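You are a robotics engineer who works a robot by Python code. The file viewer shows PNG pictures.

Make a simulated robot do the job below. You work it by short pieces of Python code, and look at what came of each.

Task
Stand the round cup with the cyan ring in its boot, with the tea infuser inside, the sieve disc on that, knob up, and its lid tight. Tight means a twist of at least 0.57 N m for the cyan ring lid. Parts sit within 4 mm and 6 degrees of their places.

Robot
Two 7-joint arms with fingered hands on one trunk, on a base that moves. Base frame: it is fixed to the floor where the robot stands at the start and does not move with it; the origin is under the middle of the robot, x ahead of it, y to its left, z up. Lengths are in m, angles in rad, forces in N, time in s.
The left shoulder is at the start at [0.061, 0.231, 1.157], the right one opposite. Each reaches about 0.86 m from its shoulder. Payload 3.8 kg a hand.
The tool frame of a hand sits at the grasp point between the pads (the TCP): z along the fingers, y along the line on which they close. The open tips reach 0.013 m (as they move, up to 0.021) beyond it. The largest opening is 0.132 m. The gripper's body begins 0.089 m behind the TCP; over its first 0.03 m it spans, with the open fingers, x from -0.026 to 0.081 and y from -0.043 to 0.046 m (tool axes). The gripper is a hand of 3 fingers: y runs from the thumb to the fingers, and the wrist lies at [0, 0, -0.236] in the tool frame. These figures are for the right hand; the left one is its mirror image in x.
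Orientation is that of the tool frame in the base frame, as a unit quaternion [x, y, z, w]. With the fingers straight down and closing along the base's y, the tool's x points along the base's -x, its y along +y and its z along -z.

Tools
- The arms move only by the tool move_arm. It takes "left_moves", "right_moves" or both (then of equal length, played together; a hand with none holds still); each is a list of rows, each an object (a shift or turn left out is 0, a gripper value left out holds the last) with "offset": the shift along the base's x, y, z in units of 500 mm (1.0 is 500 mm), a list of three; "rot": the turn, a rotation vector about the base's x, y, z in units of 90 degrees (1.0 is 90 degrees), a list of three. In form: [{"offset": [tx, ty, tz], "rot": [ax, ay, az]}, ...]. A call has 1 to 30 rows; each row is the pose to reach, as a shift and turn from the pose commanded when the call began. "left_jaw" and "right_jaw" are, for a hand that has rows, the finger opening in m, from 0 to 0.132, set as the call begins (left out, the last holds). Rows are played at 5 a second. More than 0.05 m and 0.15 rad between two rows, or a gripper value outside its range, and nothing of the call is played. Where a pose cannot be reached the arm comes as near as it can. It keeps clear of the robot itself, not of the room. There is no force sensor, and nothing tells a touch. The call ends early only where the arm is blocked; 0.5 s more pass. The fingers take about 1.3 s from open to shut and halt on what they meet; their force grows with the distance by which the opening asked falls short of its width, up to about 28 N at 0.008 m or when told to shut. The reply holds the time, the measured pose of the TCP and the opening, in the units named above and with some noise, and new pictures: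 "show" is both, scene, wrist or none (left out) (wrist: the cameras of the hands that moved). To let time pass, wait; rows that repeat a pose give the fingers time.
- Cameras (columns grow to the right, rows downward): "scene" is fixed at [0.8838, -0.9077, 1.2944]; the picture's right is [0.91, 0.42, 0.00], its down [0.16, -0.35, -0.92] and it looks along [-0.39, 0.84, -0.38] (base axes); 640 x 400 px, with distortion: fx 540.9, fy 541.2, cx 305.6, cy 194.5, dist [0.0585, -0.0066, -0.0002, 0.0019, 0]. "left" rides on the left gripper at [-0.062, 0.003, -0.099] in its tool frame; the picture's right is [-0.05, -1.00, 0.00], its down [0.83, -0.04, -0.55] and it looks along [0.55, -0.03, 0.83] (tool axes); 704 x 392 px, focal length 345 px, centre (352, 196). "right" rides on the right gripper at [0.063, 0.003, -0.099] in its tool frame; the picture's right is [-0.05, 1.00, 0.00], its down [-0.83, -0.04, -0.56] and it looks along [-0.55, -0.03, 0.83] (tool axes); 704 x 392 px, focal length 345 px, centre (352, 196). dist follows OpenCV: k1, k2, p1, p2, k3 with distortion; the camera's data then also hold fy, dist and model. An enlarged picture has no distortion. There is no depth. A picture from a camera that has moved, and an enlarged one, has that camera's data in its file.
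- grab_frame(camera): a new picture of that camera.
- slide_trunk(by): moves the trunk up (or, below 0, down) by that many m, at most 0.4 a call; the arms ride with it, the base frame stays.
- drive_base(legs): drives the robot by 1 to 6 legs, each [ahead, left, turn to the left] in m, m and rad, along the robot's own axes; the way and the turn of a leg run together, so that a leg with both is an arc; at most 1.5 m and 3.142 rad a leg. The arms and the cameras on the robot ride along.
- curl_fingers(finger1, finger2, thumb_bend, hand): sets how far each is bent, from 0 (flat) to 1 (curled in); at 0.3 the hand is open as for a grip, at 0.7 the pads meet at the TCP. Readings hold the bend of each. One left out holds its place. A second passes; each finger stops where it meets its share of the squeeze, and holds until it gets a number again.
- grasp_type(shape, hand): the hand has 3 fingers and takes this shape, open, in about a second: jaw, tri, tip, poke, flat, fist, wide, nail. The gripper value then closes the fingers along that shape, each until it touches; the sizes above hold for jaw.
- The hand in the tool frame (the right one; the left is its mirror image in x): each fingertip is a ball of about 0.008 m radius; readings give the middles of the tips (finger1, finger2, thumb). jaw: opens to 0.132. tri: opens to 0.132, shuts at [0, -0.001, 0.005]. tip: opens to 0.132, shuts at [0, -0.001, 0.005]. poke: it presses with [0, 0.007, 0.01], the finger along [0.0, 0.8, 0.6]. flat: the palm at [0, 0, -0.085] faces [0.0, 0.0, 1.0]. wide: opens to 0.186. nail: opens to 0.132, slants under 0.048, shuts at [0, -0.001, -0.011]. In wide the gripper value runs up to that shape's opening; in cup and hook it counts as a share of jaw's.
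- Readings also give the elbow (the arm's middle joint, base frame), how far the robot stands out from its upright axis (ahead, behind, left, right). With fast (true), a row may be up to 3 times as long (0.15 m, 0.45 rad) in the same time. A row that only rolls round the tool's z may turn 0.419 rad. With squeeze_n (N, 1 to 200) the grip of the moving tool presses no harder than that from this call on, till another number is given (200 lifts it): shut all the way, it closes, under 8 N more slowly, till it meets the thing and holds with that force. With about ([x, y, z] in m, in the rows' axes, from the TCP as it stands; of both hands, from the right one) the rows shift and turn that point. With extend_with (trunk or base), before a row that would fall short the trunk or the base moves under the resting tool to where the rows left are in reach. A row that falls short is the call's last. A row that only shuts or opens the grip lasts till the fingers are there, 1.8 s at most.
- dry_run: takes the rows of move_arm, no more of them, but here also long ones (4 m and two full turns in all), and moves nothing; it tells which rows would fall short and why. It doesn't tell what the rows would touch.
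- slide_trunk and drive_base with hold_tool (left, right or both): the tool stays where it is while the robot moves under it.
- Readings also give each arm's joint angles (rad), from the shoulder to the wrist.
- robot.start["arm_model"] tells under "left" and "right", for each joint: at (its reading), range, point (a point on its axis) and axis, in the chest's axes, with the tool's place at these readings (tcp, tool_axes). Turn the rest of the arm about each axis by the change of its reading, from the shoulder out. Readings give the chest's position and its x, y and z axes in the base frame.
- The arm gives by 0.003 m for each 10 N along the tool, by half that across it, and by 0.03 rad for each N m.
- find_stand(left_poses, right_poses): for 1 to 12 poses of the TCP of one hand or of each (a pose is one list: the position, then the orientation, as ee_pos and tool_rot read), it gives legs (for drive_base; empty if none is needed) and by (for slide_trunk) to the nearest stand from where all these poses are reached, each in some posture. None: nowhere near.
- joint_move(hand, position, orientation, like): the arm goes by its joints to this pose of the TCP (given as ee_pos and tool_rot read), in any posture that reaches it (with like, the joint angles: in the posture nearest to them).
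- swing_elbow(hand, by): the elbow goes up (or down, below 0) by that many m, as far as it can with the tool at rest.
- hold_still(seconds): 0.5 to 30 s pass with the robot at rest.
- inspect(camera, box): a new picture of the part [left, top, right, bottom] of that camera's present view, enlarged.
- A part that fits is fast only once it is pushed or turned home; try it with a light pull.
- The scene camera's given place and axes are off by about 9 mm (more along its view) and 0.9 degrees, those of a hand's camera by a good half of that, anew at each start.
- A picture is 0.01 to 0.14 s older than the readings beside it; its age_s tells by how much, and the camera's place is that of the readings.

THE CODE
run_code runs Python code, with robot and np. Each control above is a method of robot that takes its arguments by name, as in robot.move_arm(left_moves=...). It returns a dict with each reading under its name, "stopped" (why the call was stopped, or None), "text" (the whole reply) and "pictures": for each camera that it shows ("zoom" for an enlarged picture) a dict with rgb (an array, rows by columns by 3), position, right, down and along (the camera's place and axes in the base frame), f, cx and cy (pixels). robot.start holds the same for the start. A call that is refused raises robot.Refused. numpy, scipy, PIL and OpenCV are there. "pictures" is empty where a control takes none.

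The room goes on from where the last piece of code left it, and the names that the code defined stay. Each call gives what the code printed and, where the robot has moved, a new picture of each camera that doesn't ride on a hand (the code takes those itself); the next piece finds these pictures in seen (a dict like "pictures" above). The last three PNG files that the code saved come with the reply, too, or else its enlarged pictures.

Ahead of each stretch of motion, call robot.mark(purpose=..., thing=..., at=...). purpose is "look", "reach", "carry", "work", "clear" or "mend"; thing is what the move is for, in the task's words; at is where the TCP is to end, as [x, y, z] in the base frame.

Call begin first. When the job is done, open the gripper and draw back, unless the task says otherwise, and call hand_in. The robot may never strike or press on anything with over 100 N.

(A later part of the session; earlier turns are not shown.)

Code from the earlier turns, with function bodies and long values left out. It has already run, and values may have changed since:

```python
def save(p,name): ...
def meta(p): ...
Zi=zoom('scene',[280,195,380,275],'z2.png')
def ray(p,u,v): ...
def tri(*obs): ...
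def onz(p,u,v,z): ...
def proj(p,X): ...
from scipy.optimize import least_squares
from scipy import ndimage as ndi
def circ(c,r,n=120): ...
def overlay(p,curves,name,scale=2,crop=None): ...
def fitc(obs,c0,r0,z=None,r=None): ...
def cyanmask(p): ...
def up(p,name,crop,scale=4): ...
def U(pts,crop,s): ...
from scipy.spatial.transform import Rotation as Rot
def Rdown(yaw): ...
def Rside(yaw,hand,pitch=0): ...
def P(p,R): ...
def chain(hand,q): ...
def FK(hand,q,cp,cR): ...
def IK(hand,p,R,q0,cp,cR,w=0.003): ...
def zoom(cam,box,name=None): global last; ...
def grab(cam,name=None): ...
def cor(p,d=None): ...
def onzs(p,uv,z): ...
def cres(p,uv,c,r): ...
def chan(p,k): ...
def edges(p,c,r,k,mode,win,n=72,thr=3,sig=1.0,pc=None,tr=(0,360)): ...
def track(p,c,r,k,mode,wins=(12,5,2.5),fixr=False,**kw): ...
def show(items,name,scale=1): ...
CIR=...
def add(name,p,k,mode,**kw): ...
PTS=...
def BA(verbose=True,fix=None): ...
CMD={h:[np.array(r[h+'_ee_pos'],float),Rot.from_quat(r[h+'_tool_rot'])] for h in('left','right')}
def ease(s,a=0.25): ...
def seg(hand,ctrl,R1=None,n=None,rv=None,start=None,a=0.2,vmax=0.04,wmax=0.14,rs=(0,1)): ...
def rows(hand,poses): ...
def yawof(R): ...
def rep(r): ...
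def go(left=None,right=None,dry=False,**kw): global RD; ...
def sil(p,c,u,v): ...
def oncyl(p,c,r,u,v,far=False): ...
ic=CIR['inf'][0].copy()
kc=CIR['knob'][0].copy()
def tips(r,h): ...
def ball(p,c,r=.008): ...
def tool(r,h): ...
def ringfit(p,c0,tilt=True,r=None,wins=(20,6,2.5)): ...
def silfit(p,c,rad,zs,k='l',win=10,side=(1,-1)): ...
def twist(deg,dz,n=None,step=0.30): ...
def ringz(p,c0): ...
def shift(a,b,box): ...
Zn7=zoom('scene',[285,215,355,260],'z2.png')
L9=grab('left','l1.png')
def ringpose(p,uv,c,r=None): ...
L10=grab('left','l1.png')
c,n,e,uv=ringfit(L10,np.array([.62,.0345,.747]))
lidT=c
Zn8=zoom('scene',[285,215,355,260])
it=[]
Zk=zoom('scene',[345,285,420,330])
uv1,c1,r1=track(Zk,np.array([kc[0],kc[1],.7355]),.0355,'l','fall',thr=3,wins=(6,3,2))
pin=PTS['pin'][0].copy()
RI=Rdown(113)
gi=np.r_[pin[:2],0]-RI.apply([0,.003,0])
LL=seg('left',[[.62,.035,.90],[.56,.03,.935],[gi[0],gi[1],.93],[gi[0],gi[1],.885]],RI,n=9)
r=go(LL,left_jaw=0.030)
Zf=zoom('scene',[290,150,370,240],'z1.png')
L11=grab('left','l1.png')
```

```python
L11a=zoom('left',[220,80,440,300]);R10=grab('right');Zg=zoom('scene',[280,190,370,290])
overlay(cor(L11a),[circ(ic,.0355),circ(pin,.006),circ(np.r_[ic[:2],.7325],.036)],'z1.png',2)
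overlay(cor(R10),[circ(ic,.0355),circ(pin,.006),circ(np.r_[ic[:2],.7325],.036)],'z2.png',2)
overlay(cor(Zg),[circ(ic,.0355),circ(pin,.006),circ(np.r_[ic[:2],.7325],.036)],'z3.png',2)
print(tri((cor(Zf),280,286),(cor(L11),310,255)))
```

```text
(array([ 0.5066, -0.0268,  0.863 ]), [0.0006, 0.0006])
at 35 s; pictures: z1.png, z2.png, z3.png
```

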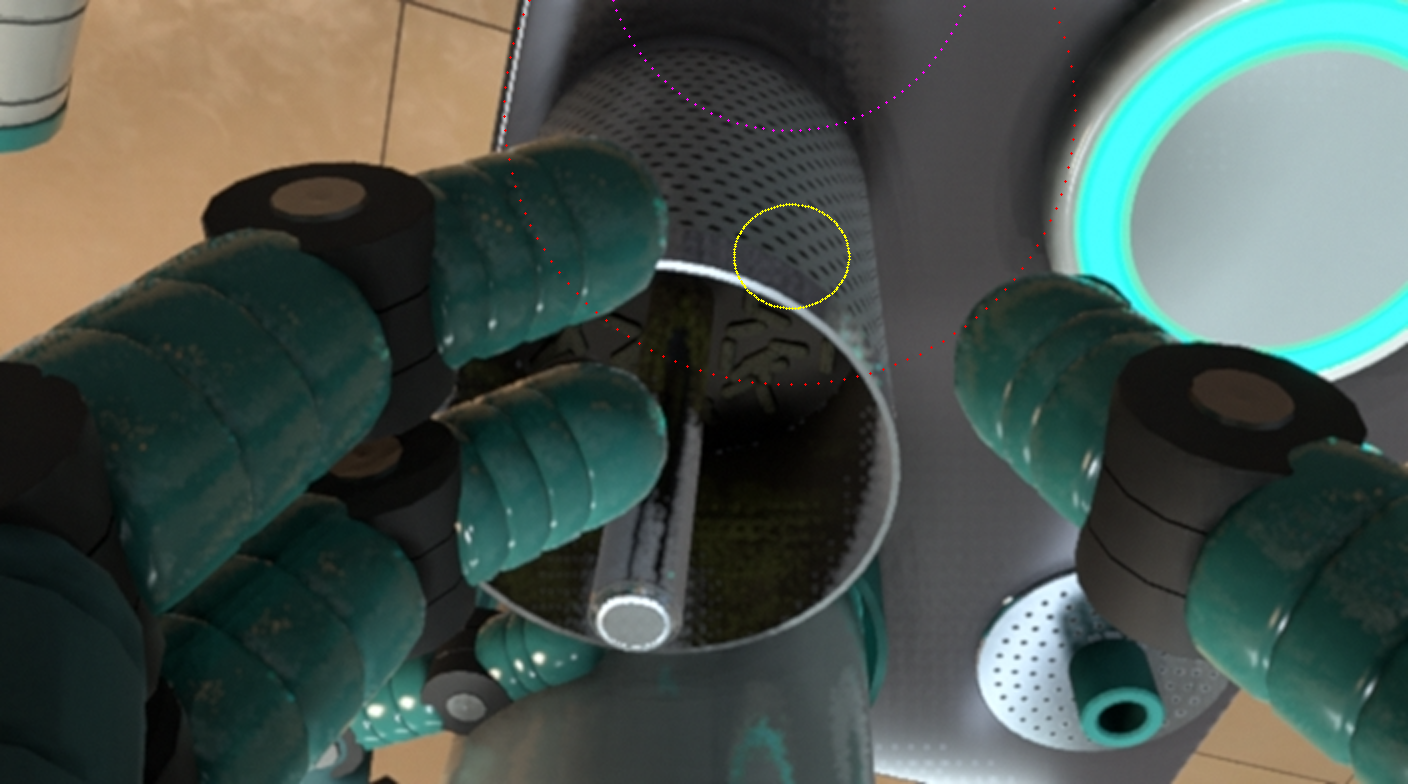

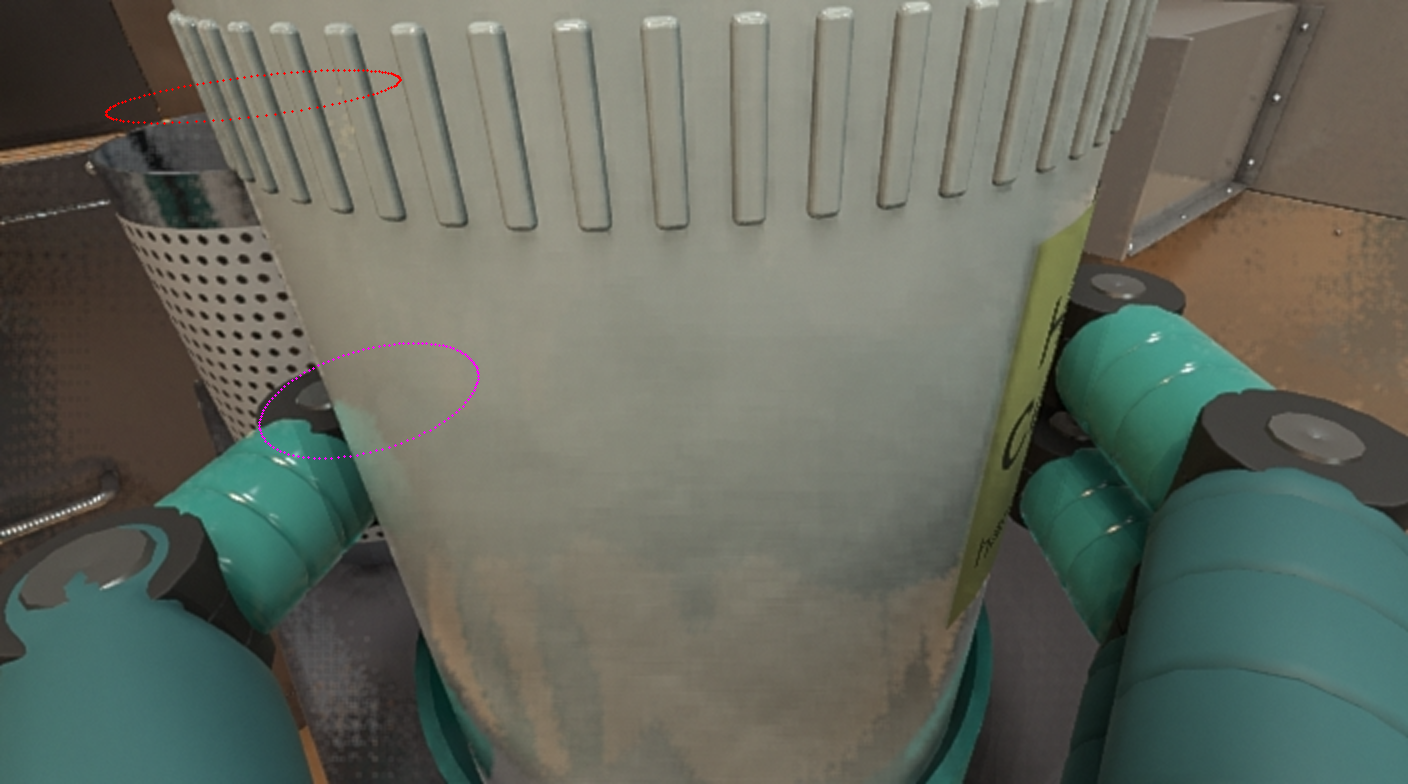

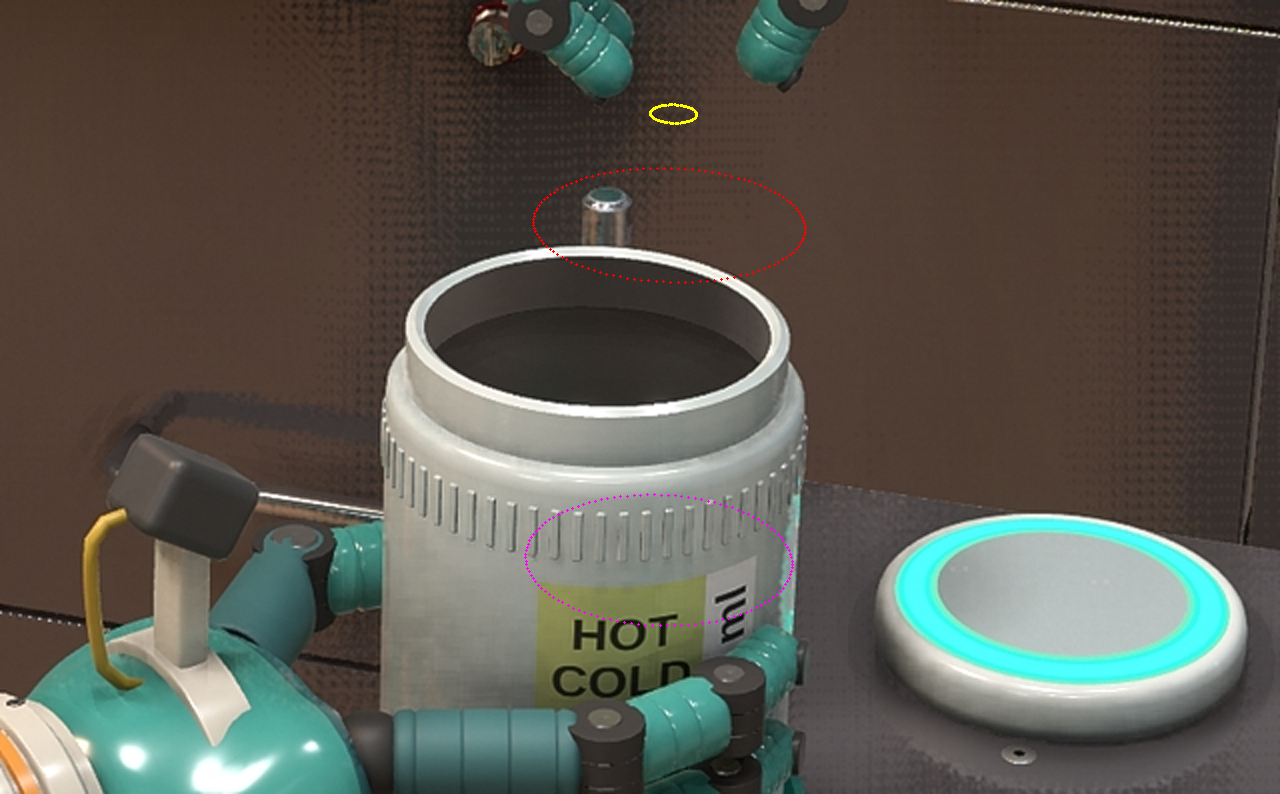

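```python
ic2=np.array([.5066,-.0268,.832]);cv=[circ(ic2,.0355),circ(ic2+[0,0,.031],.006),circ(np.r_[ic2[:2],.738],.036),circ(np.array([.5485,-.1288,.881]),.0426),circ(kc,.011),circ(lidT,.0426)]
overlay(cor(L11a),cv,'z1.png',2);overlay(cor(R10),cv,'z2.png',1);overlay(cor(L11),cv,'z3.png',2)
uv1,c1,r1=track(L11a,ic2,.035,'l','rise',thr=4,wins=(8,4,2),tr=(-110,110));print(c1,r1,len(uv1))
silfit(R10,ic2,.0363,[.79,.80,.81,.82],win=8,side=(-1,))
print(track(L11a,kc,.011,'cy','fall',thr=3,wins=(6,3,2),n=36)[1:],ringfit(L11,lidT,wins=(5,3,2))[:3])
print(track(Zg,np.array([.5485,-.1288,.881]),.0426,'l','fall',thr=6,wins=(4,3,2))[1:])
```

```text
[ 0.5061 -0.0267  0.832 ] 0.03491696078424096 65
z 0.79 right/left r [0.0376] shift right mm 0.0 along [ 1.     -0.0092]
z 0.8 right/left r [0.0376] shift right mm 0.0 along [ 1.     -0.0092]
z 0.81 right/left r [0.0378] shift right mm 0.0 along [ 1.     -0.0092]
z 0.82 right/left r [0.0377] shift right mm 0.0 along [ 1.     -0.0092]
(array([ 0.6621, -0.1024,  0.7549]), np.float64(0.01095010079400905)) (array([0.6218, 0.0313, 0.7307]), 31, 0.58)
(array([ 0.5485, -0.1284,  0.881 ]), np.float64(0.04272114573361023))
at 35 s; pictures: z1.png, z2.png, z3.png
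```

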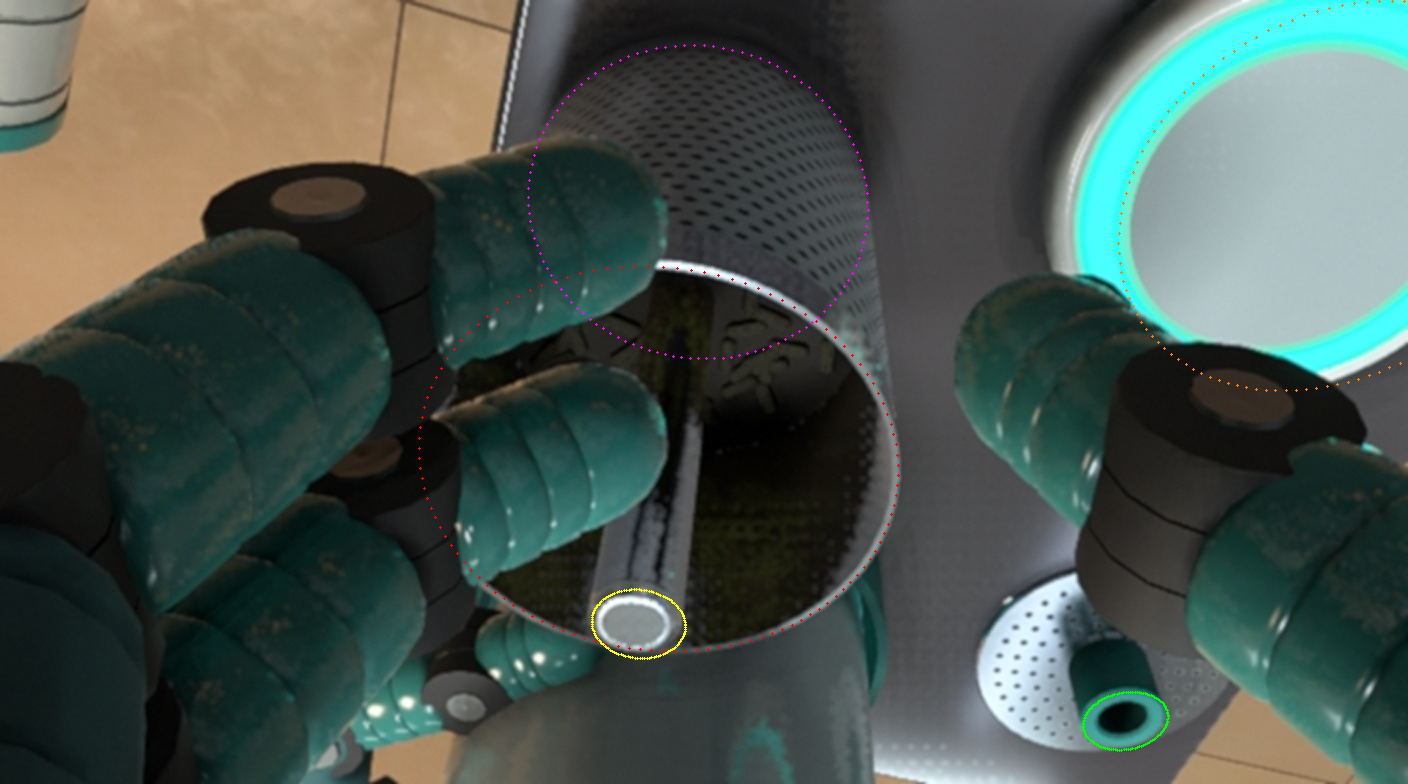

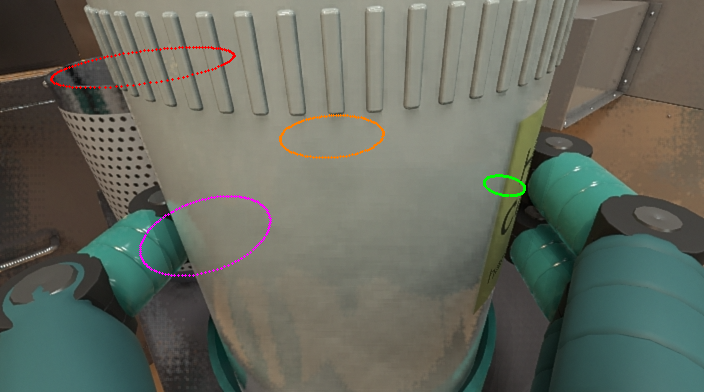

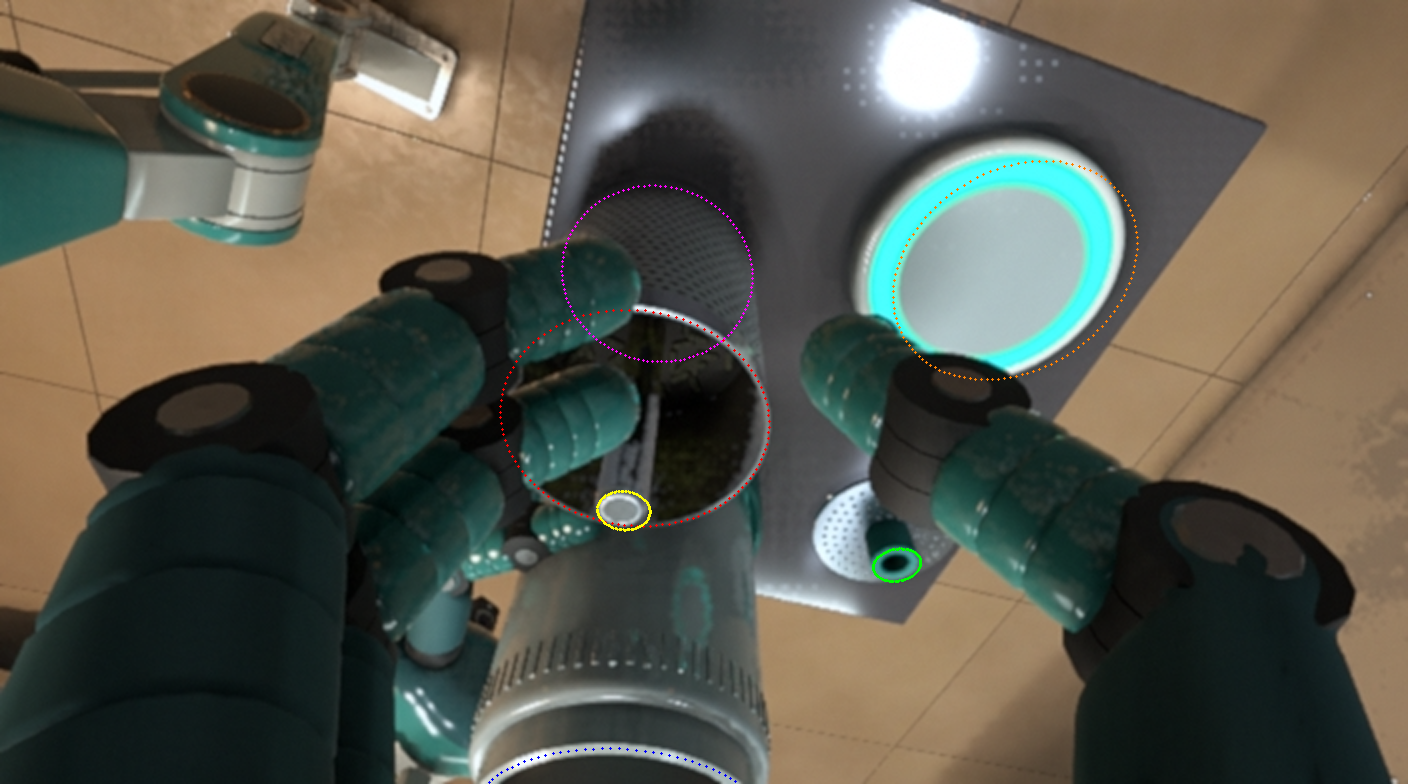

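```python
pin2=np.array([.5063,-.0267,.863])
gi=np.r_[pin2[:2],0]-RI.apply([0,.0028,0])
robot.mark(purpose='reach',thing='tea infuser',at=[float(gi[0]),float(gi[1]),.8622])
LL=seg('left',[[gi[0],gi[1],.893],[gi[0],gi[1],.89],[gi[0],gi[1],.8622]],n=7)
for p,R in LL: print(p)
r=go(LL)
Zf=zoom('scene',[290,170,360,240],'z1.png');L12=zoom('left',[250,100,470,260])
pc=cor(L12);overlay(pc,[circ(pin2,.006),circ(pin2-[0,0,.031],.035)],'z2.png',2)
p,R=tool(r,'left');print('pin in tool',R.inv().apply(pin2-p),r['left_fingertips'])
```

```text
[0.5044 0.0252 0.8857]
[0.5056 0.0125 0.8874]
[ 0.5067 -0.0011  0.8887]
[ 0.5079 -0.0147  0.8882]
[ 0.5088 -0.0244  0.8799]
[ 0.5089 -0.0256  0.8671]
[ 0.5089 -0.0256  0.8622]
t 37.0 stopped None
left [ 0.5082 -0.0275  0.8632] err mm [-0.7 -1.9  1. ] rot err [ 0.0017 -0.0011  0.0017] gap 0.0305 q [2.367, 0.857, -2.121, 2.185, -1.396, 0.84, 1.983] elb [0.4818, 0.1973, 1.2929]
right [ 0.5504 -0.1204  0.8027] err mm [-2.4  0.  -0.3] rot err [-0.0003 -0.0051 -0.0015] gap 0.078 q [0.349, 0.646, -0.661, 1.916, 2.379, -0.227, -0.344] elb [0.2268, -0.5328, 0.8495]
pin in tool [-0.0015  0.0014  0.0002] [[-0.0121, 0.0235, 0.0058], [0.0119, 0.0222, 0.0045], [-0.0001, -0.0238, 0.0043]]
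at 37 s; pictures: scene, z1.png, z2.png
```

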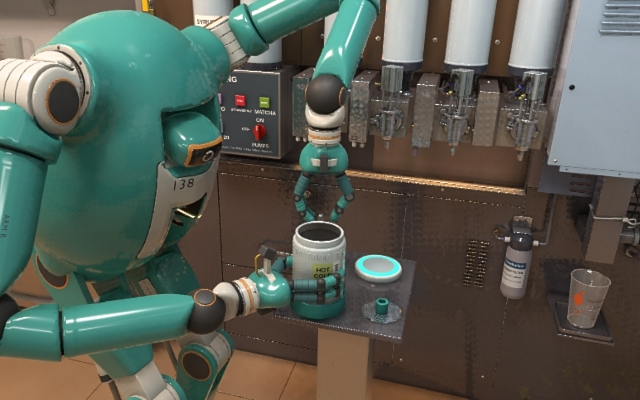

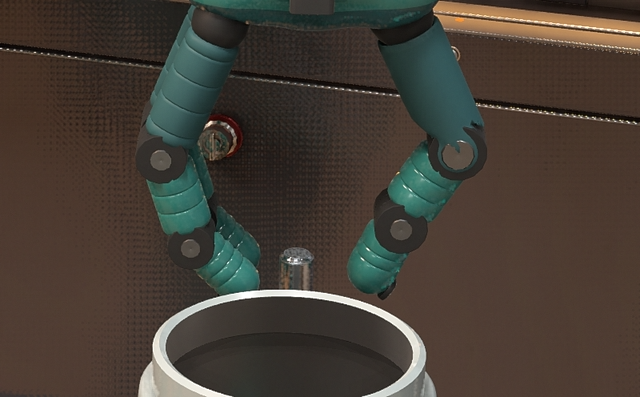

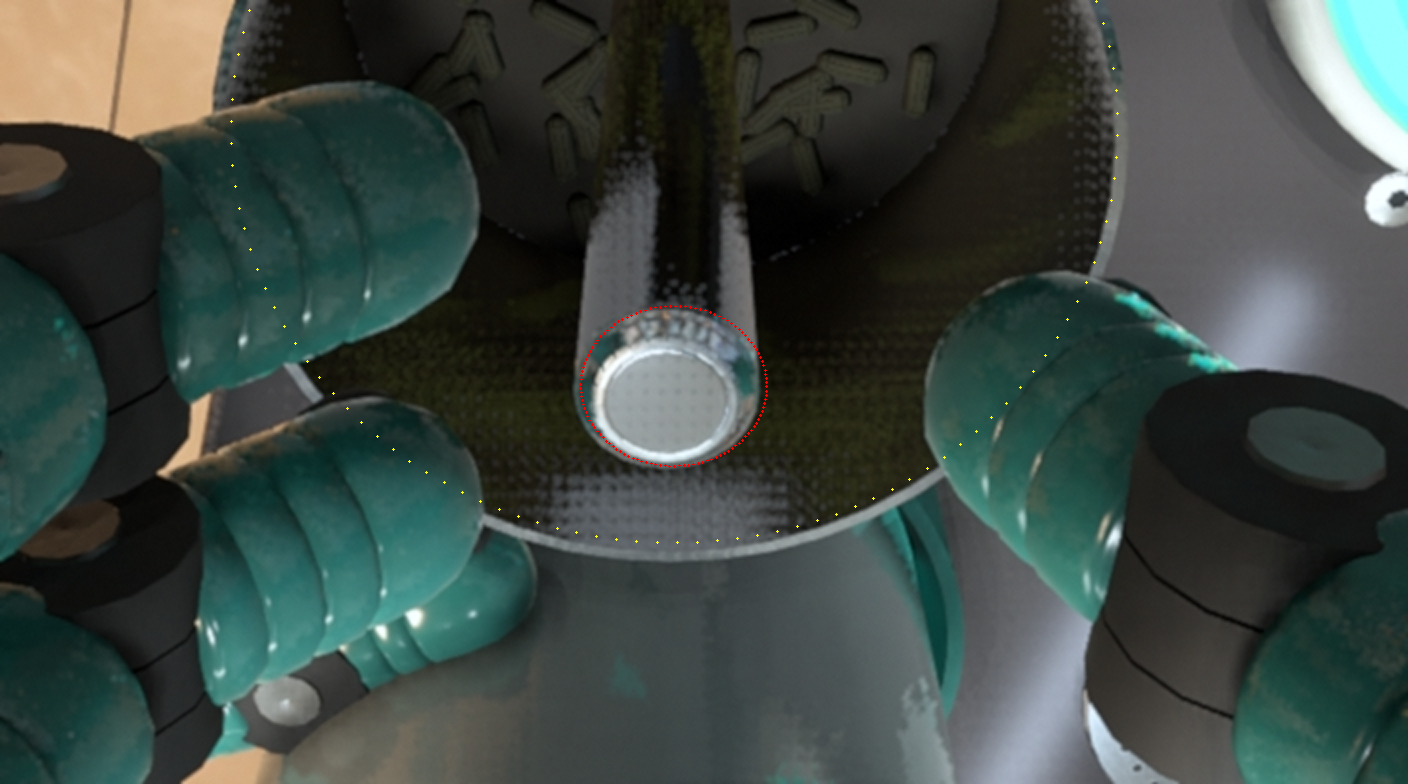

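```python
r=go([tuple(CMD['left'])],left_jaw=0.0,squeeze_n=10)
print(r['left_fingertips'],r['left_bend'])
Zf=zoom('scene',[290,170,360,240],'z1.png');L13=zoom('left',[250,100,470,260],'z2.png')
```

```text
t 38.5 stopped None
left [ 0.5079 -0.0273  0.8633] err mm [-1.  -1.7  1.1] rot err [ 0.0017 -0.0011  0.    ] gap 0.0029 q [2.367, 0.859, -2.121, 2.187, -1.396, 0.838, 1.984] elb [0.4828, 0.1986, 1.2933]
right [ 0.5505 -0.1202  0.8027] err mm [-2.3  0.2 -0.3] rot err [-0.0003 -0.0051  0.0009] gap 0.078 q [0.349, 0.646, -0.661, 1.916, 2.379, -0.229, -0.344] elb [0.2268, -0.5328, 0.8495]
[[-0.0121, 0.0103, 0.0053], [0.0123, 0.0086, 0.0057], [0.0003, -0.012, 0.0042]] [0.68, 0.7, 0.69]
at 39 s; pictures: scene, z1.png, z2.png
```

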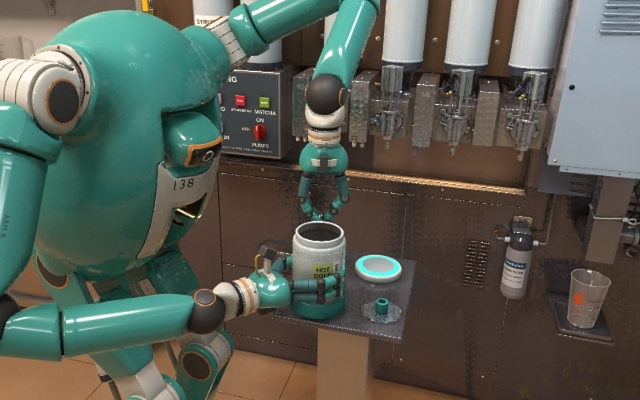

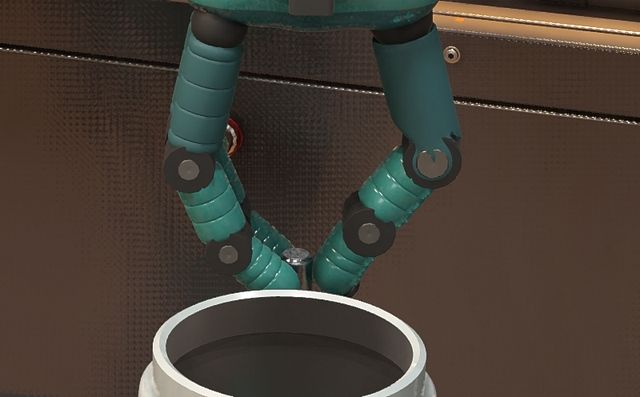

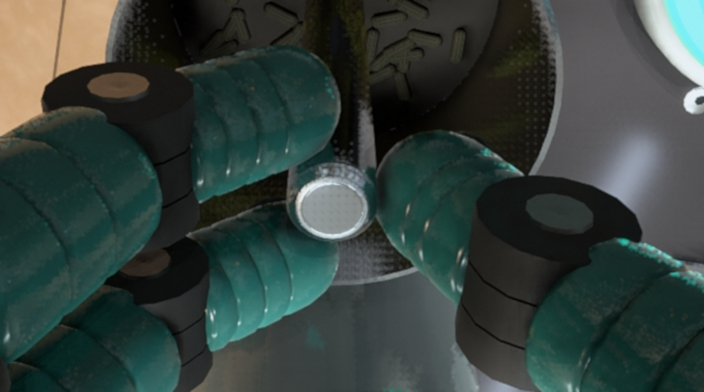

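```python
def intool(p,u,v,r,x,h='left'):
    P_,R=tool(r,h);o,d=ray(cor(p),u,v);o=R.inv().apply(o-P_);d=R.inv().apply(d);return o+d*(x-o[0])/d[0]
for nme,u,v,x in(('f dist',228,254,.0225),('f mid',189,171,.0235),('t dist',370,232,.0105),('t mid',431,161,.012),('f dist edge',205,254,.0225),('t dist edge',395,232,.0105),('pin',297,255,0),('pin cam',0,0,None)):
    if x is not None: print(nme,intool(Zf,u,v,r,x))
pt,_=tri((cor(Zf),297,255),(cor(L13),332,209));p,R=tool(r,'left');pin_t=R.inv().apply(pt-p);print(pt,_,pin_t)
mc=np.array([.5485,-.1286,.881])
hov=np.r_[mc[:2],1.022]-RI.apply([pin_t[0],pin_t[1],0])
g0=CMD['left'][0]
LL=seg('left',[g0+[0,0,.09],g0+[0,0,.17],g0+[0,0,.185],g0+[0,0,.195],hov+[0,0,.02],hov],n=14,a=.3)
for p,R in LL: print(p,'bottom z %.3f'%(p[2]-.131),'dist %.3f'%np.linalg.norm(p[:2]-hov[:2]))
d=go(LL,dry=True)
```

```text
f dist [ 0.0225  0.0237 -0.0098]
f mid [ 0.0235  0.0372 -0.0404]
t dist [ 0.0105 -0.0244 -0.0139]
t mid [ 0.012  -0.0441 -0.0414]
f dist edge [ 0.0225  0.0315 -0.0096]
t dist edge [ 0.0105 -0.0329 -0.0142]
pin [0.     0.0004 0.0001]
[ 0.5072 -0.0284  0.8634] [0.0007, 0.0007] [ 0.0007  0.0011 -0.0001]
[ 0.5089 -0.0256  0.8656] bottom z 0.735 dist 0.110
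[ 0.5089 -0.0256  0.8758] bottom z 0.745 dist 0.110
[ 0.5089 -0.0256  0.8928] bottom z 0.762 dist 0.110
[ 0.5089 -0.0256  0.9166] bottom z 0.786 dist 0.110
[ 0.5089 -0.0257  0.9451] bottom z 0.814 dist 0.110
[ 0.509  -0.026   0.9736] bottom z 0.843 dist 0.109
[ 0.5096 -0.0275  1.0022] bottom z 0.871 dist 0.108
[ 0.5123 -0.0342  1.0296] bottom z 0.899 dist 0.100
[ 0.5211 -0.0564  1.0434] bottom z 0.912 dist 0.077
[ 0.5315 -0.0827  1.0425] bottom z 0.911 dist 0.048
[ 0.54   -0.1043  1.0374] bottom z 0.906 dist 0.025
[ 0.5459 -0.1191  1.0313] bottom z 0.900 dist 0.009
[ 0.5488 -0.1265  1.0252] bottom z 0.894 dist 0.001
[ 0.5492 -0.1275  1.022 ] bottom z 0.891 dist 0.000
every row is in reach
left fingertips at the last pose, as now bent (base frame): [[0.535, -0.121, 1.018], [0.546, -0.142, 1.018], [0.56, -0.123, 1.019]]
at 39 s; pictures: scene
```

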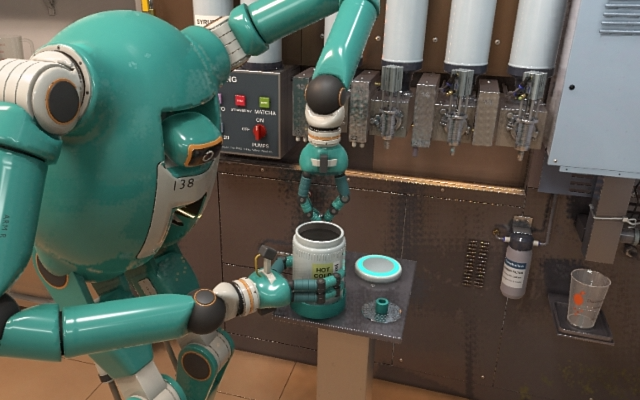

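```python
robot.mark(purpose='carry',thing='tea infuser',at=[float(hov[0]),float(hov[1]),.871])
r=go(LL)
print(r['left_fingertips'],r['left_bend'])
Zi2=zoom('scene',[280,120,370,250],'z1.png');L14=grab('left','l1.png');Zi3=zoom('scene',[285,195,355,245],'z2.png')
silfit(Zi2,mc,.0363,[.905,.92,.94,.96,.975],win=9);silfit(Zi3,mc,.0363,[.90,.905,.91,.92],win=15)
```

```text
t 41.6 stopped None
left [ 0.5494 -0.1285  1.0222] err mm [ 0.2 -1.   0.2] rot err [0.0028 0.0006 0.    ] gap 0.0002 q [2.562, 0.728, -1.854, 1.787, -0.916, 1.203, 1.73] elb [0.4556, 0.1421, 1.35]
right [ 0.5505 -0.1202  0.8026] err mm [-2.3  0.2 -0.4] rot err [-0.0016 -0.0058 -0.0003] gap 0.078 q [0.349, 0.646, -0.663, 1.916, 2.379, -0.227, -0.342] elb [0.2247, -0.5331, 0.8486]
[[-0.0116, 0.0078, 0.0052], [0.011, 0.0043, 0.0037], [0.0002, -0.007, 0.0038]] [0.7, 0.72, 0.71]
z 0.905 right/left r [0.0399, 0.033] shift right mm 3.45 along [0.9196 0.3928]
z 0.92 right/left r [0.039, 0.0337] shift right mm 2.65 along [0.9196 0.3928]
z 0.94 right/left r [0.0378, 0.035] shift right mm 1.4 along [0.9196 0.3928]
z 0.96 right/left r [0.0366, 0.0363] shift right mm 0.15 along [0.9196 0.3928]
z 0.975 right/left r [0.0355, 0.0371] shift right mm -0.8 along [0.9196 0.3928]
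z 0.9 right/left r [0.0373, 0.033] shift right mm 2.15 along [0.9196 0.3928]
z 0.905 right/left r [0.0337, 0.033] shift right mm 0.35 along [0.9196 0.3928]
z 0.91 right/left r [0.0337, 0.0331] shift right mm 0.3 along [0.9196 0.3928]
z 0.92 right/left r [0.0352, 0.0333] shift right mm 0.95 along [0.9196 0.3928]
at 42 s; pictures: scene, z1.png, l1.png, z2.png
```

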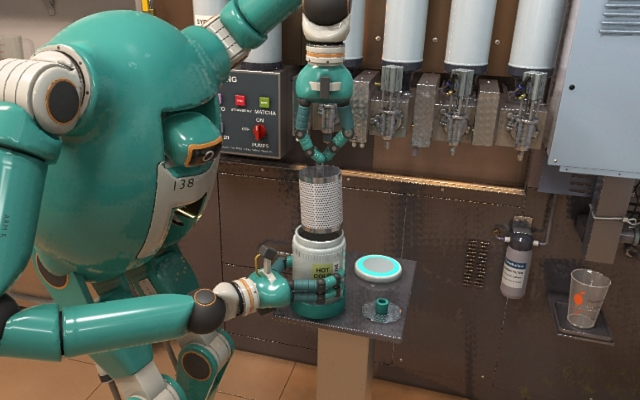

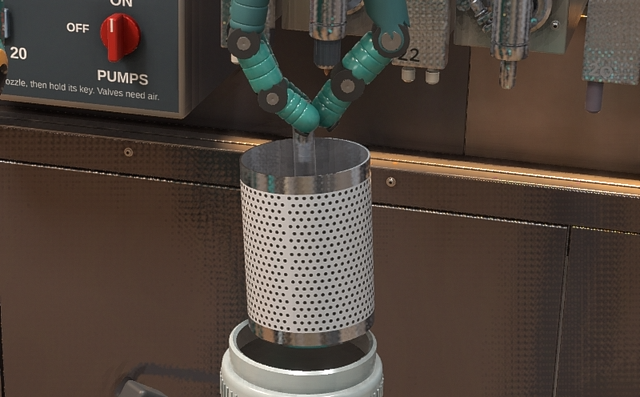

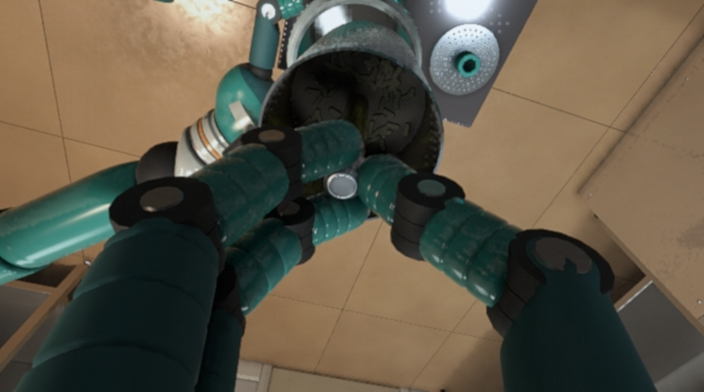

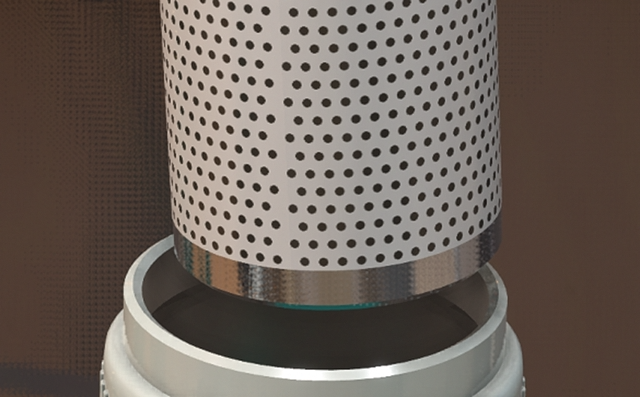

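```python
L14a=zoom('left',[250,0,470,215],'z1.png');Zi4=zoom('scene',[285,140,360,190],'z2.png');Zi5=zoom('scene',[285,200,355,245])
L14b=zoom('left',[280,130,420,220],'z3.png')
for p in (L14a,Zi4,Zi5,L14b):print(p['f'],p['cx'],p['cy'])
```

```text
629.8 337.4 357.4
4297.0 186.1 432.1
4778.9 193.0 -49.0
1504.4 360.7 287.5
at 42 s; pictures: z1.png, z2.png, z3.png
```

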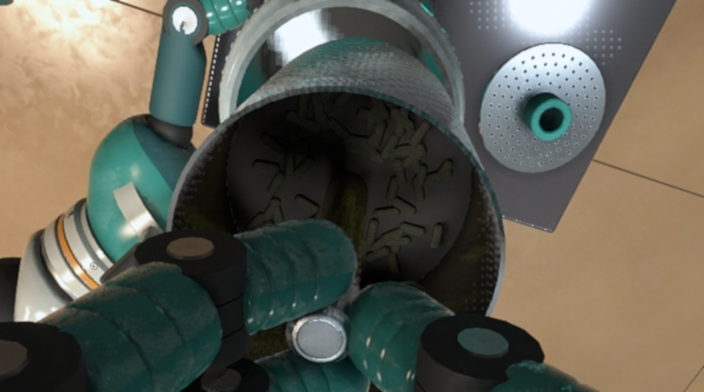

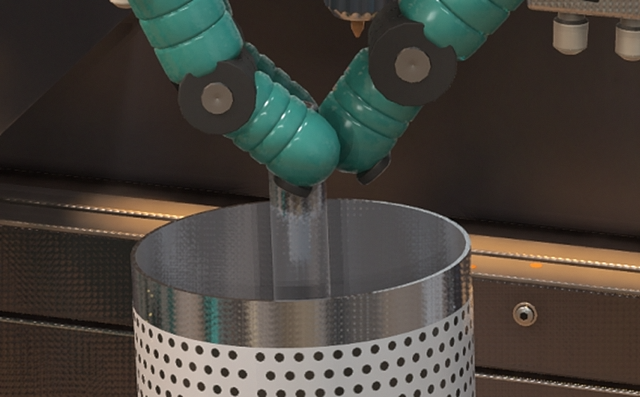

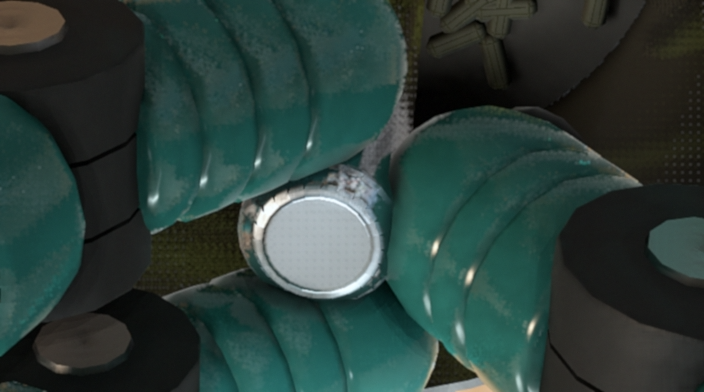

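```python
def inframe(p,x):
    pc=cor(p);Rr=Rot.from_rotvec([x[3],x[4],0]);q=dict(pc);q['position']=Rr.inv().apply(pc['position']-x[:3])
    for k in('right','down','along'):q[k]=Rr.inv().apply(pc[k])
    return q
def axispt(x,h): return x[:3]+Rot.from_rotvec([x[3],x[4],0]).apply([0,0,h])
# reference heights of the sleeve's edges from the standing infuser (origin: rim centre)
ref=np.r_[.5013,.0289,.832,0,0]
for nm,u,v in(('sleeve top',313,172),('sleeve bottom',305,346)): print(nm,oncyl(Zi,ref[:3],.0363,u,v)-.832)
def sil_edges(p,x,rad,hs,win=6):
    q=inframe(p,x);im=ndi.gaussian_filter(chan(p,'l'),.7);o=q['position'];w=np.r_[-o[:2],0];D=np.linalg.norm(w);w/=D;nrm=np.array([w[1],-w[0],0]);a=np.arcsin(rad/D);out=[]
    for h in hs:
        for sg in(1,-1):
            u,v=proj(q,np.r_[0,0,h]+rad*(sg*np.cos(a)*nrm-np.sin(a)*w))[0]
            s=np.arange(-win-4,win+4,.25);pr=np.mean([ndi.map_coordinates(im,[v+j+0*s,u+s],order=1,mode='nearest') for j in(-2,-1,0,1,2)],0)
            g=np.abs(ndi.gaussian_filter1d(pr,4,order=1));g[np.abs(s)>win]=0;out.append((u+s[np.argmax(g)],v))
    return out
def silres(p,x,pts,rad):
    q=inframe(p,x);out=[]
    for u,v in pts:
        o,d=ray(q,u,v);out.append(abs(o[0]*d[1]-o[1]*d[0])/np.linalg.norm(d[:2])-rad)
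    return np.array(out)
rimL=[(330,86),(240,112),(185,170),(420,108),(480,170),(505,250)]
rimS=[(132,257),(471,243),(300,301),(320,198)]
x=np.r_[.547,-.129,.991,0.02,-0.055]
def f(x,S=None):
    o=[cres(inframe(L14a,x),rimL,np.zeros(3),.0358)*.15/.0003,cres(inframe(Zi4,x),rimS,np.zeros(3),.0358)*.9/.0003,(proj(cor(L14b),axispt(x,.0312))[0]-[318,243])/L14b['f']*.12/.0003]
    if S is not None:o.append(silres(Zi2,x,S,.0363)/.0003)
    return np.concatenate(o)
s=least_squares(f,x,x_scale=[1e-3]*3+[1e-2]*2);x=s.x;print(x)
S=sil_edges(Zi2,x,.0363,np.linspace(-.085,-.015,8),win=8)
s=least_squares(f,x,args=(S,),x_scale=[1e-3]*3+[1e-2]*2,loss='soft_l1');x=s.x;print(x,np.degrees(x[3:]),s.fun.round(1))
xi=x.copy();print('bottom',axispt(x,-.0995),'top',axispt(x,.0312))
def cw(x,h,r): return x[:3]+Rot.from_rotvec([x[3],x[4],0]).apply(circ([0,0,h],r))
cv=[cw(x,0,.0358),cw(x,-.009,.0363),cw(x,-.0905,.0363),cw(x,-.096,.036),circ(mc,.0383),circ(mc,.0426)]
overlay(cor(Zi2),cv,'z1.png',2);overlay(cor(L14a),cv,'z2.png',2);overlay(cor(Zi5),cv,'z3.png',2)
```

```text
sleeve top -0.009099999999999997
sleeve bottom -0.08999999999999997
[ 0.5466 -0.1299  0.9934 -0.0044 -0.0872]
[ 0.5466 -0.1298  0.9935 -0.0071 -0.0767] [-0.4058 -4.3926] [ 0.2 -0.2 -0.8 -0.   3.3  1.7  1.9 -3.4  0.1 -0.2  1.5  0.5 -0.5  0.1
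 -0.9  0.  -0.3 -0.1 -0.6 -0.2  0.4 -0.4  0.5 -0.5  0.2 -0.6  1.2 -0.7]
bottom [ 0.5542 -0.1305  0.8943] top [ 0.5442 -0.1296  1.0246]
at 42 s; pictures: z1.png, z2.png, z3.png
```

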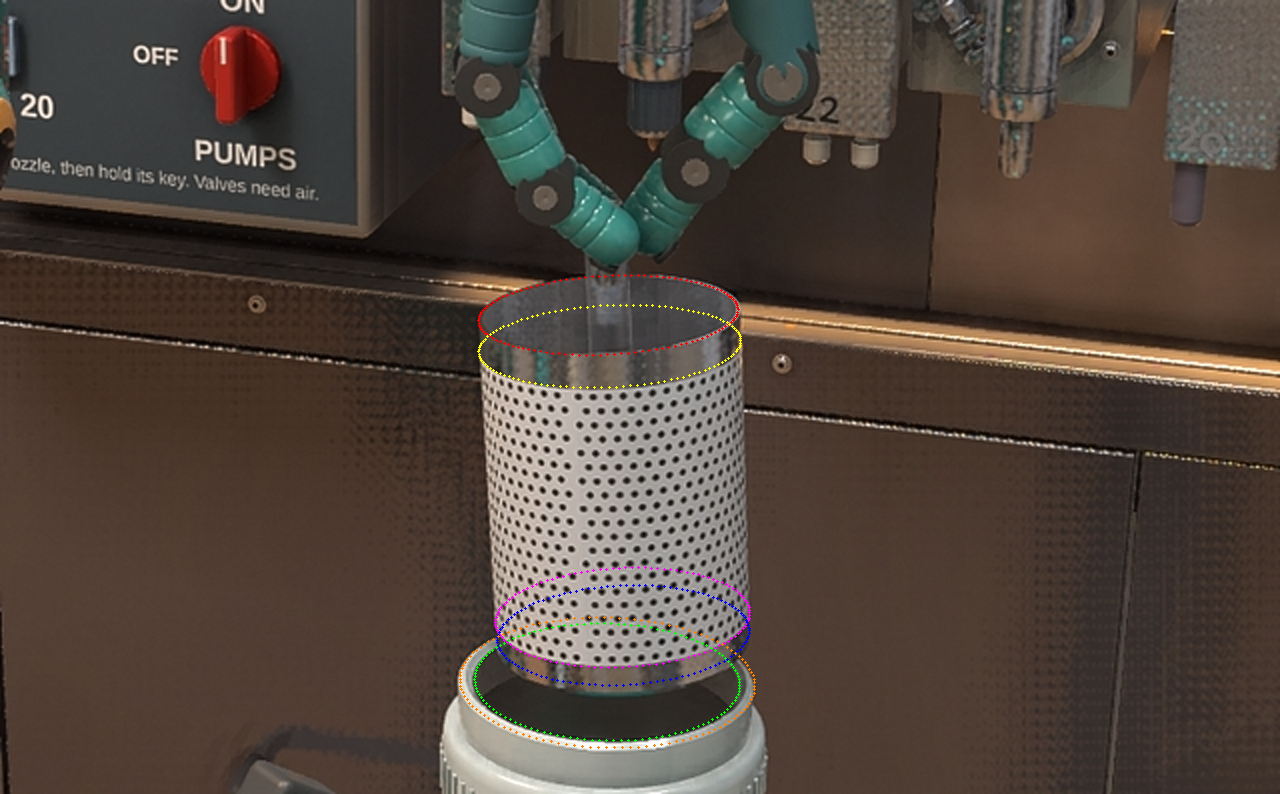

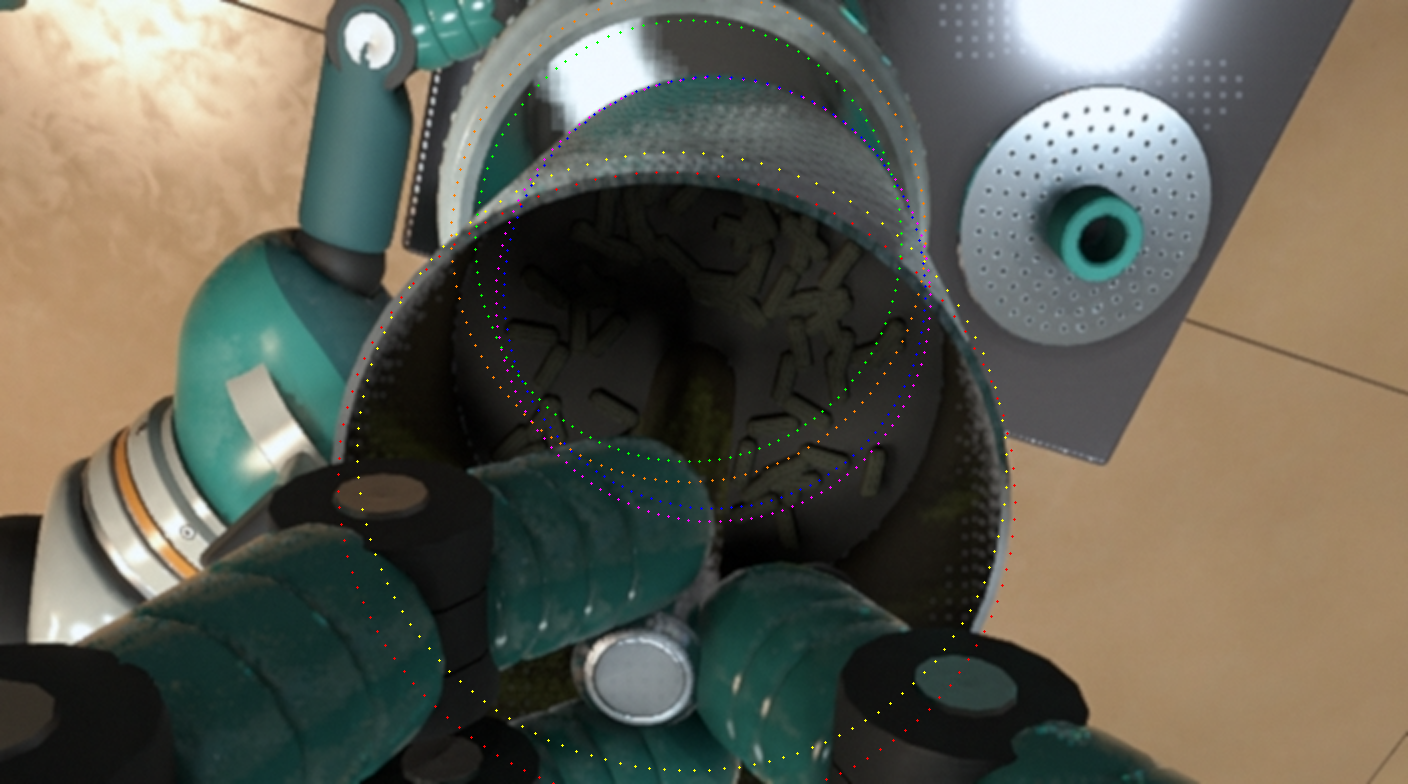

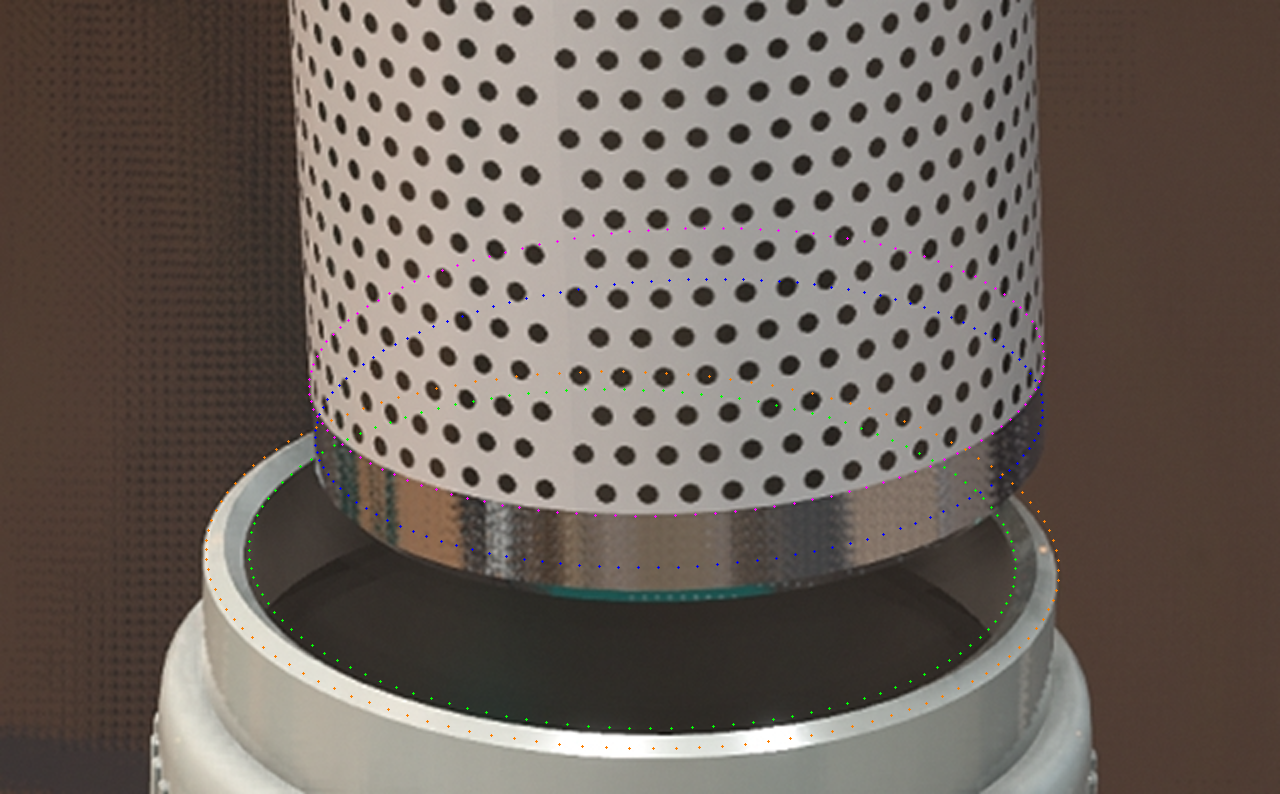

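```python
mc=np.array([.5482,-.1286,.8803])
p,R=tool(r,'left');Rc=Rot.from_rotvec([.007,.073,0]);T_t=R.inv().apply(axispt(xi,.0312)-p);ax_t=R.inv().apply(Rot.from_rotvec([xi[3],xi[4],0]).apply([0,0,1]));print(T_t,ax_t)
RI2=Rc*CMD['left'][1]
tg=np.r_[mc[:2],1.0185]-RI2.apply(T_t)+[0,.0007,0]
r=go(seg('left',[tg],RI2,n=4))
def inf_check(r,box=[280,120,370,250],hs=np.linspace(-.085,-.015,8)):
    p,R=tool(r,'left');a=R.apply(ax_t);x0=np.r_[p+R.apply(T_t)-a*.0312,-a[1],a[0]]
    Zs=zoom('scene',box);La=zoom('left',[250,0,470,215])
    S=sil_edges(Zs,x0,.0363,hs,win=8)
    uv=edges(La,np.zeros(3),.0351,'l','rise',5,thr=2,pc=inframe(La,x0),tr=(40,185),n=40)
    def f(x): return np.r_[silres(Zs,x,S,.0363)/.0003,cres(inframe(La,x),uv,np.zeros(3),.0351)*.15/.0005,(axispt(x,.0312)-axispt(x0,.0312))/.0005]
    s=least_squares(f,x0,x_scale=[1e-3]*3+[1e-2]*2,loss='soft_l1');x=s.x
    print('pred',x0,'fit',x,np.degrees(x[3:]),len(uv),'bottom',axispt(x,-.101),'top',axispt(x,.0312))
    cv=[cw(x,0,.0358),cw(x,-.009,.0363),cw(x,-.0905,.0363),cw(x,-.099,.036),circ(mc,.0383),circ(mc,.0426)]
    overlay(cor(Zs),cv,'z1.png',2);overlay(cor(La),cv,'z2.png',2);return x
x=inf_check(r);print(r['left_fingertips'])
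Zi5=zoom('scene',[285,200,355,245],'z3.png')
```

```text
[-0.001   0.0052 -0.0024] [-0.0392  0.0672 -0.997 ]
t 42.6 stopped None
left [ 0.5533 -0.127   1.0159] err mm [ 0.1 -0.2  0.2] rot err [-0.0011 -0.0025  0.0006] gap 0.0002 q [2.515, 0.714, -1.845, 1.721, -0.871, 1.246, 1.67] elb [0.4643, 0.1402, 1.3393]
right [ 0.5505 -0.1202  0.8026] err mm [-2.3  0.2 -0.4] rot err [-0.0016 -0.0058  0.0036] gap 0.078 q [0.349, 0.646, -0.663, 1.916, 2.379, -0.227, -0.342] elb [0.2247, -0.5331, 0.8486]
pred [ 0.5485 -0.1282  0.9875 -0.0039 -0.0067] fit [ 0.5482 -0.1285  0.9878  0.0073 -0.0165] [ 0.4201 -0.9476] 23 bottom [ 0.5499 -0.1277  0.8868] top [ 0.5477 -0.1287  1.019 ]
[[-0.0116, 0.0078, 0.0052], [0.011, 0.0043, 0.0037], [0.0002, -0.007, 0.0038]]
at 43 s; pictures: scene, z1.png, z2.png, z3.png
```

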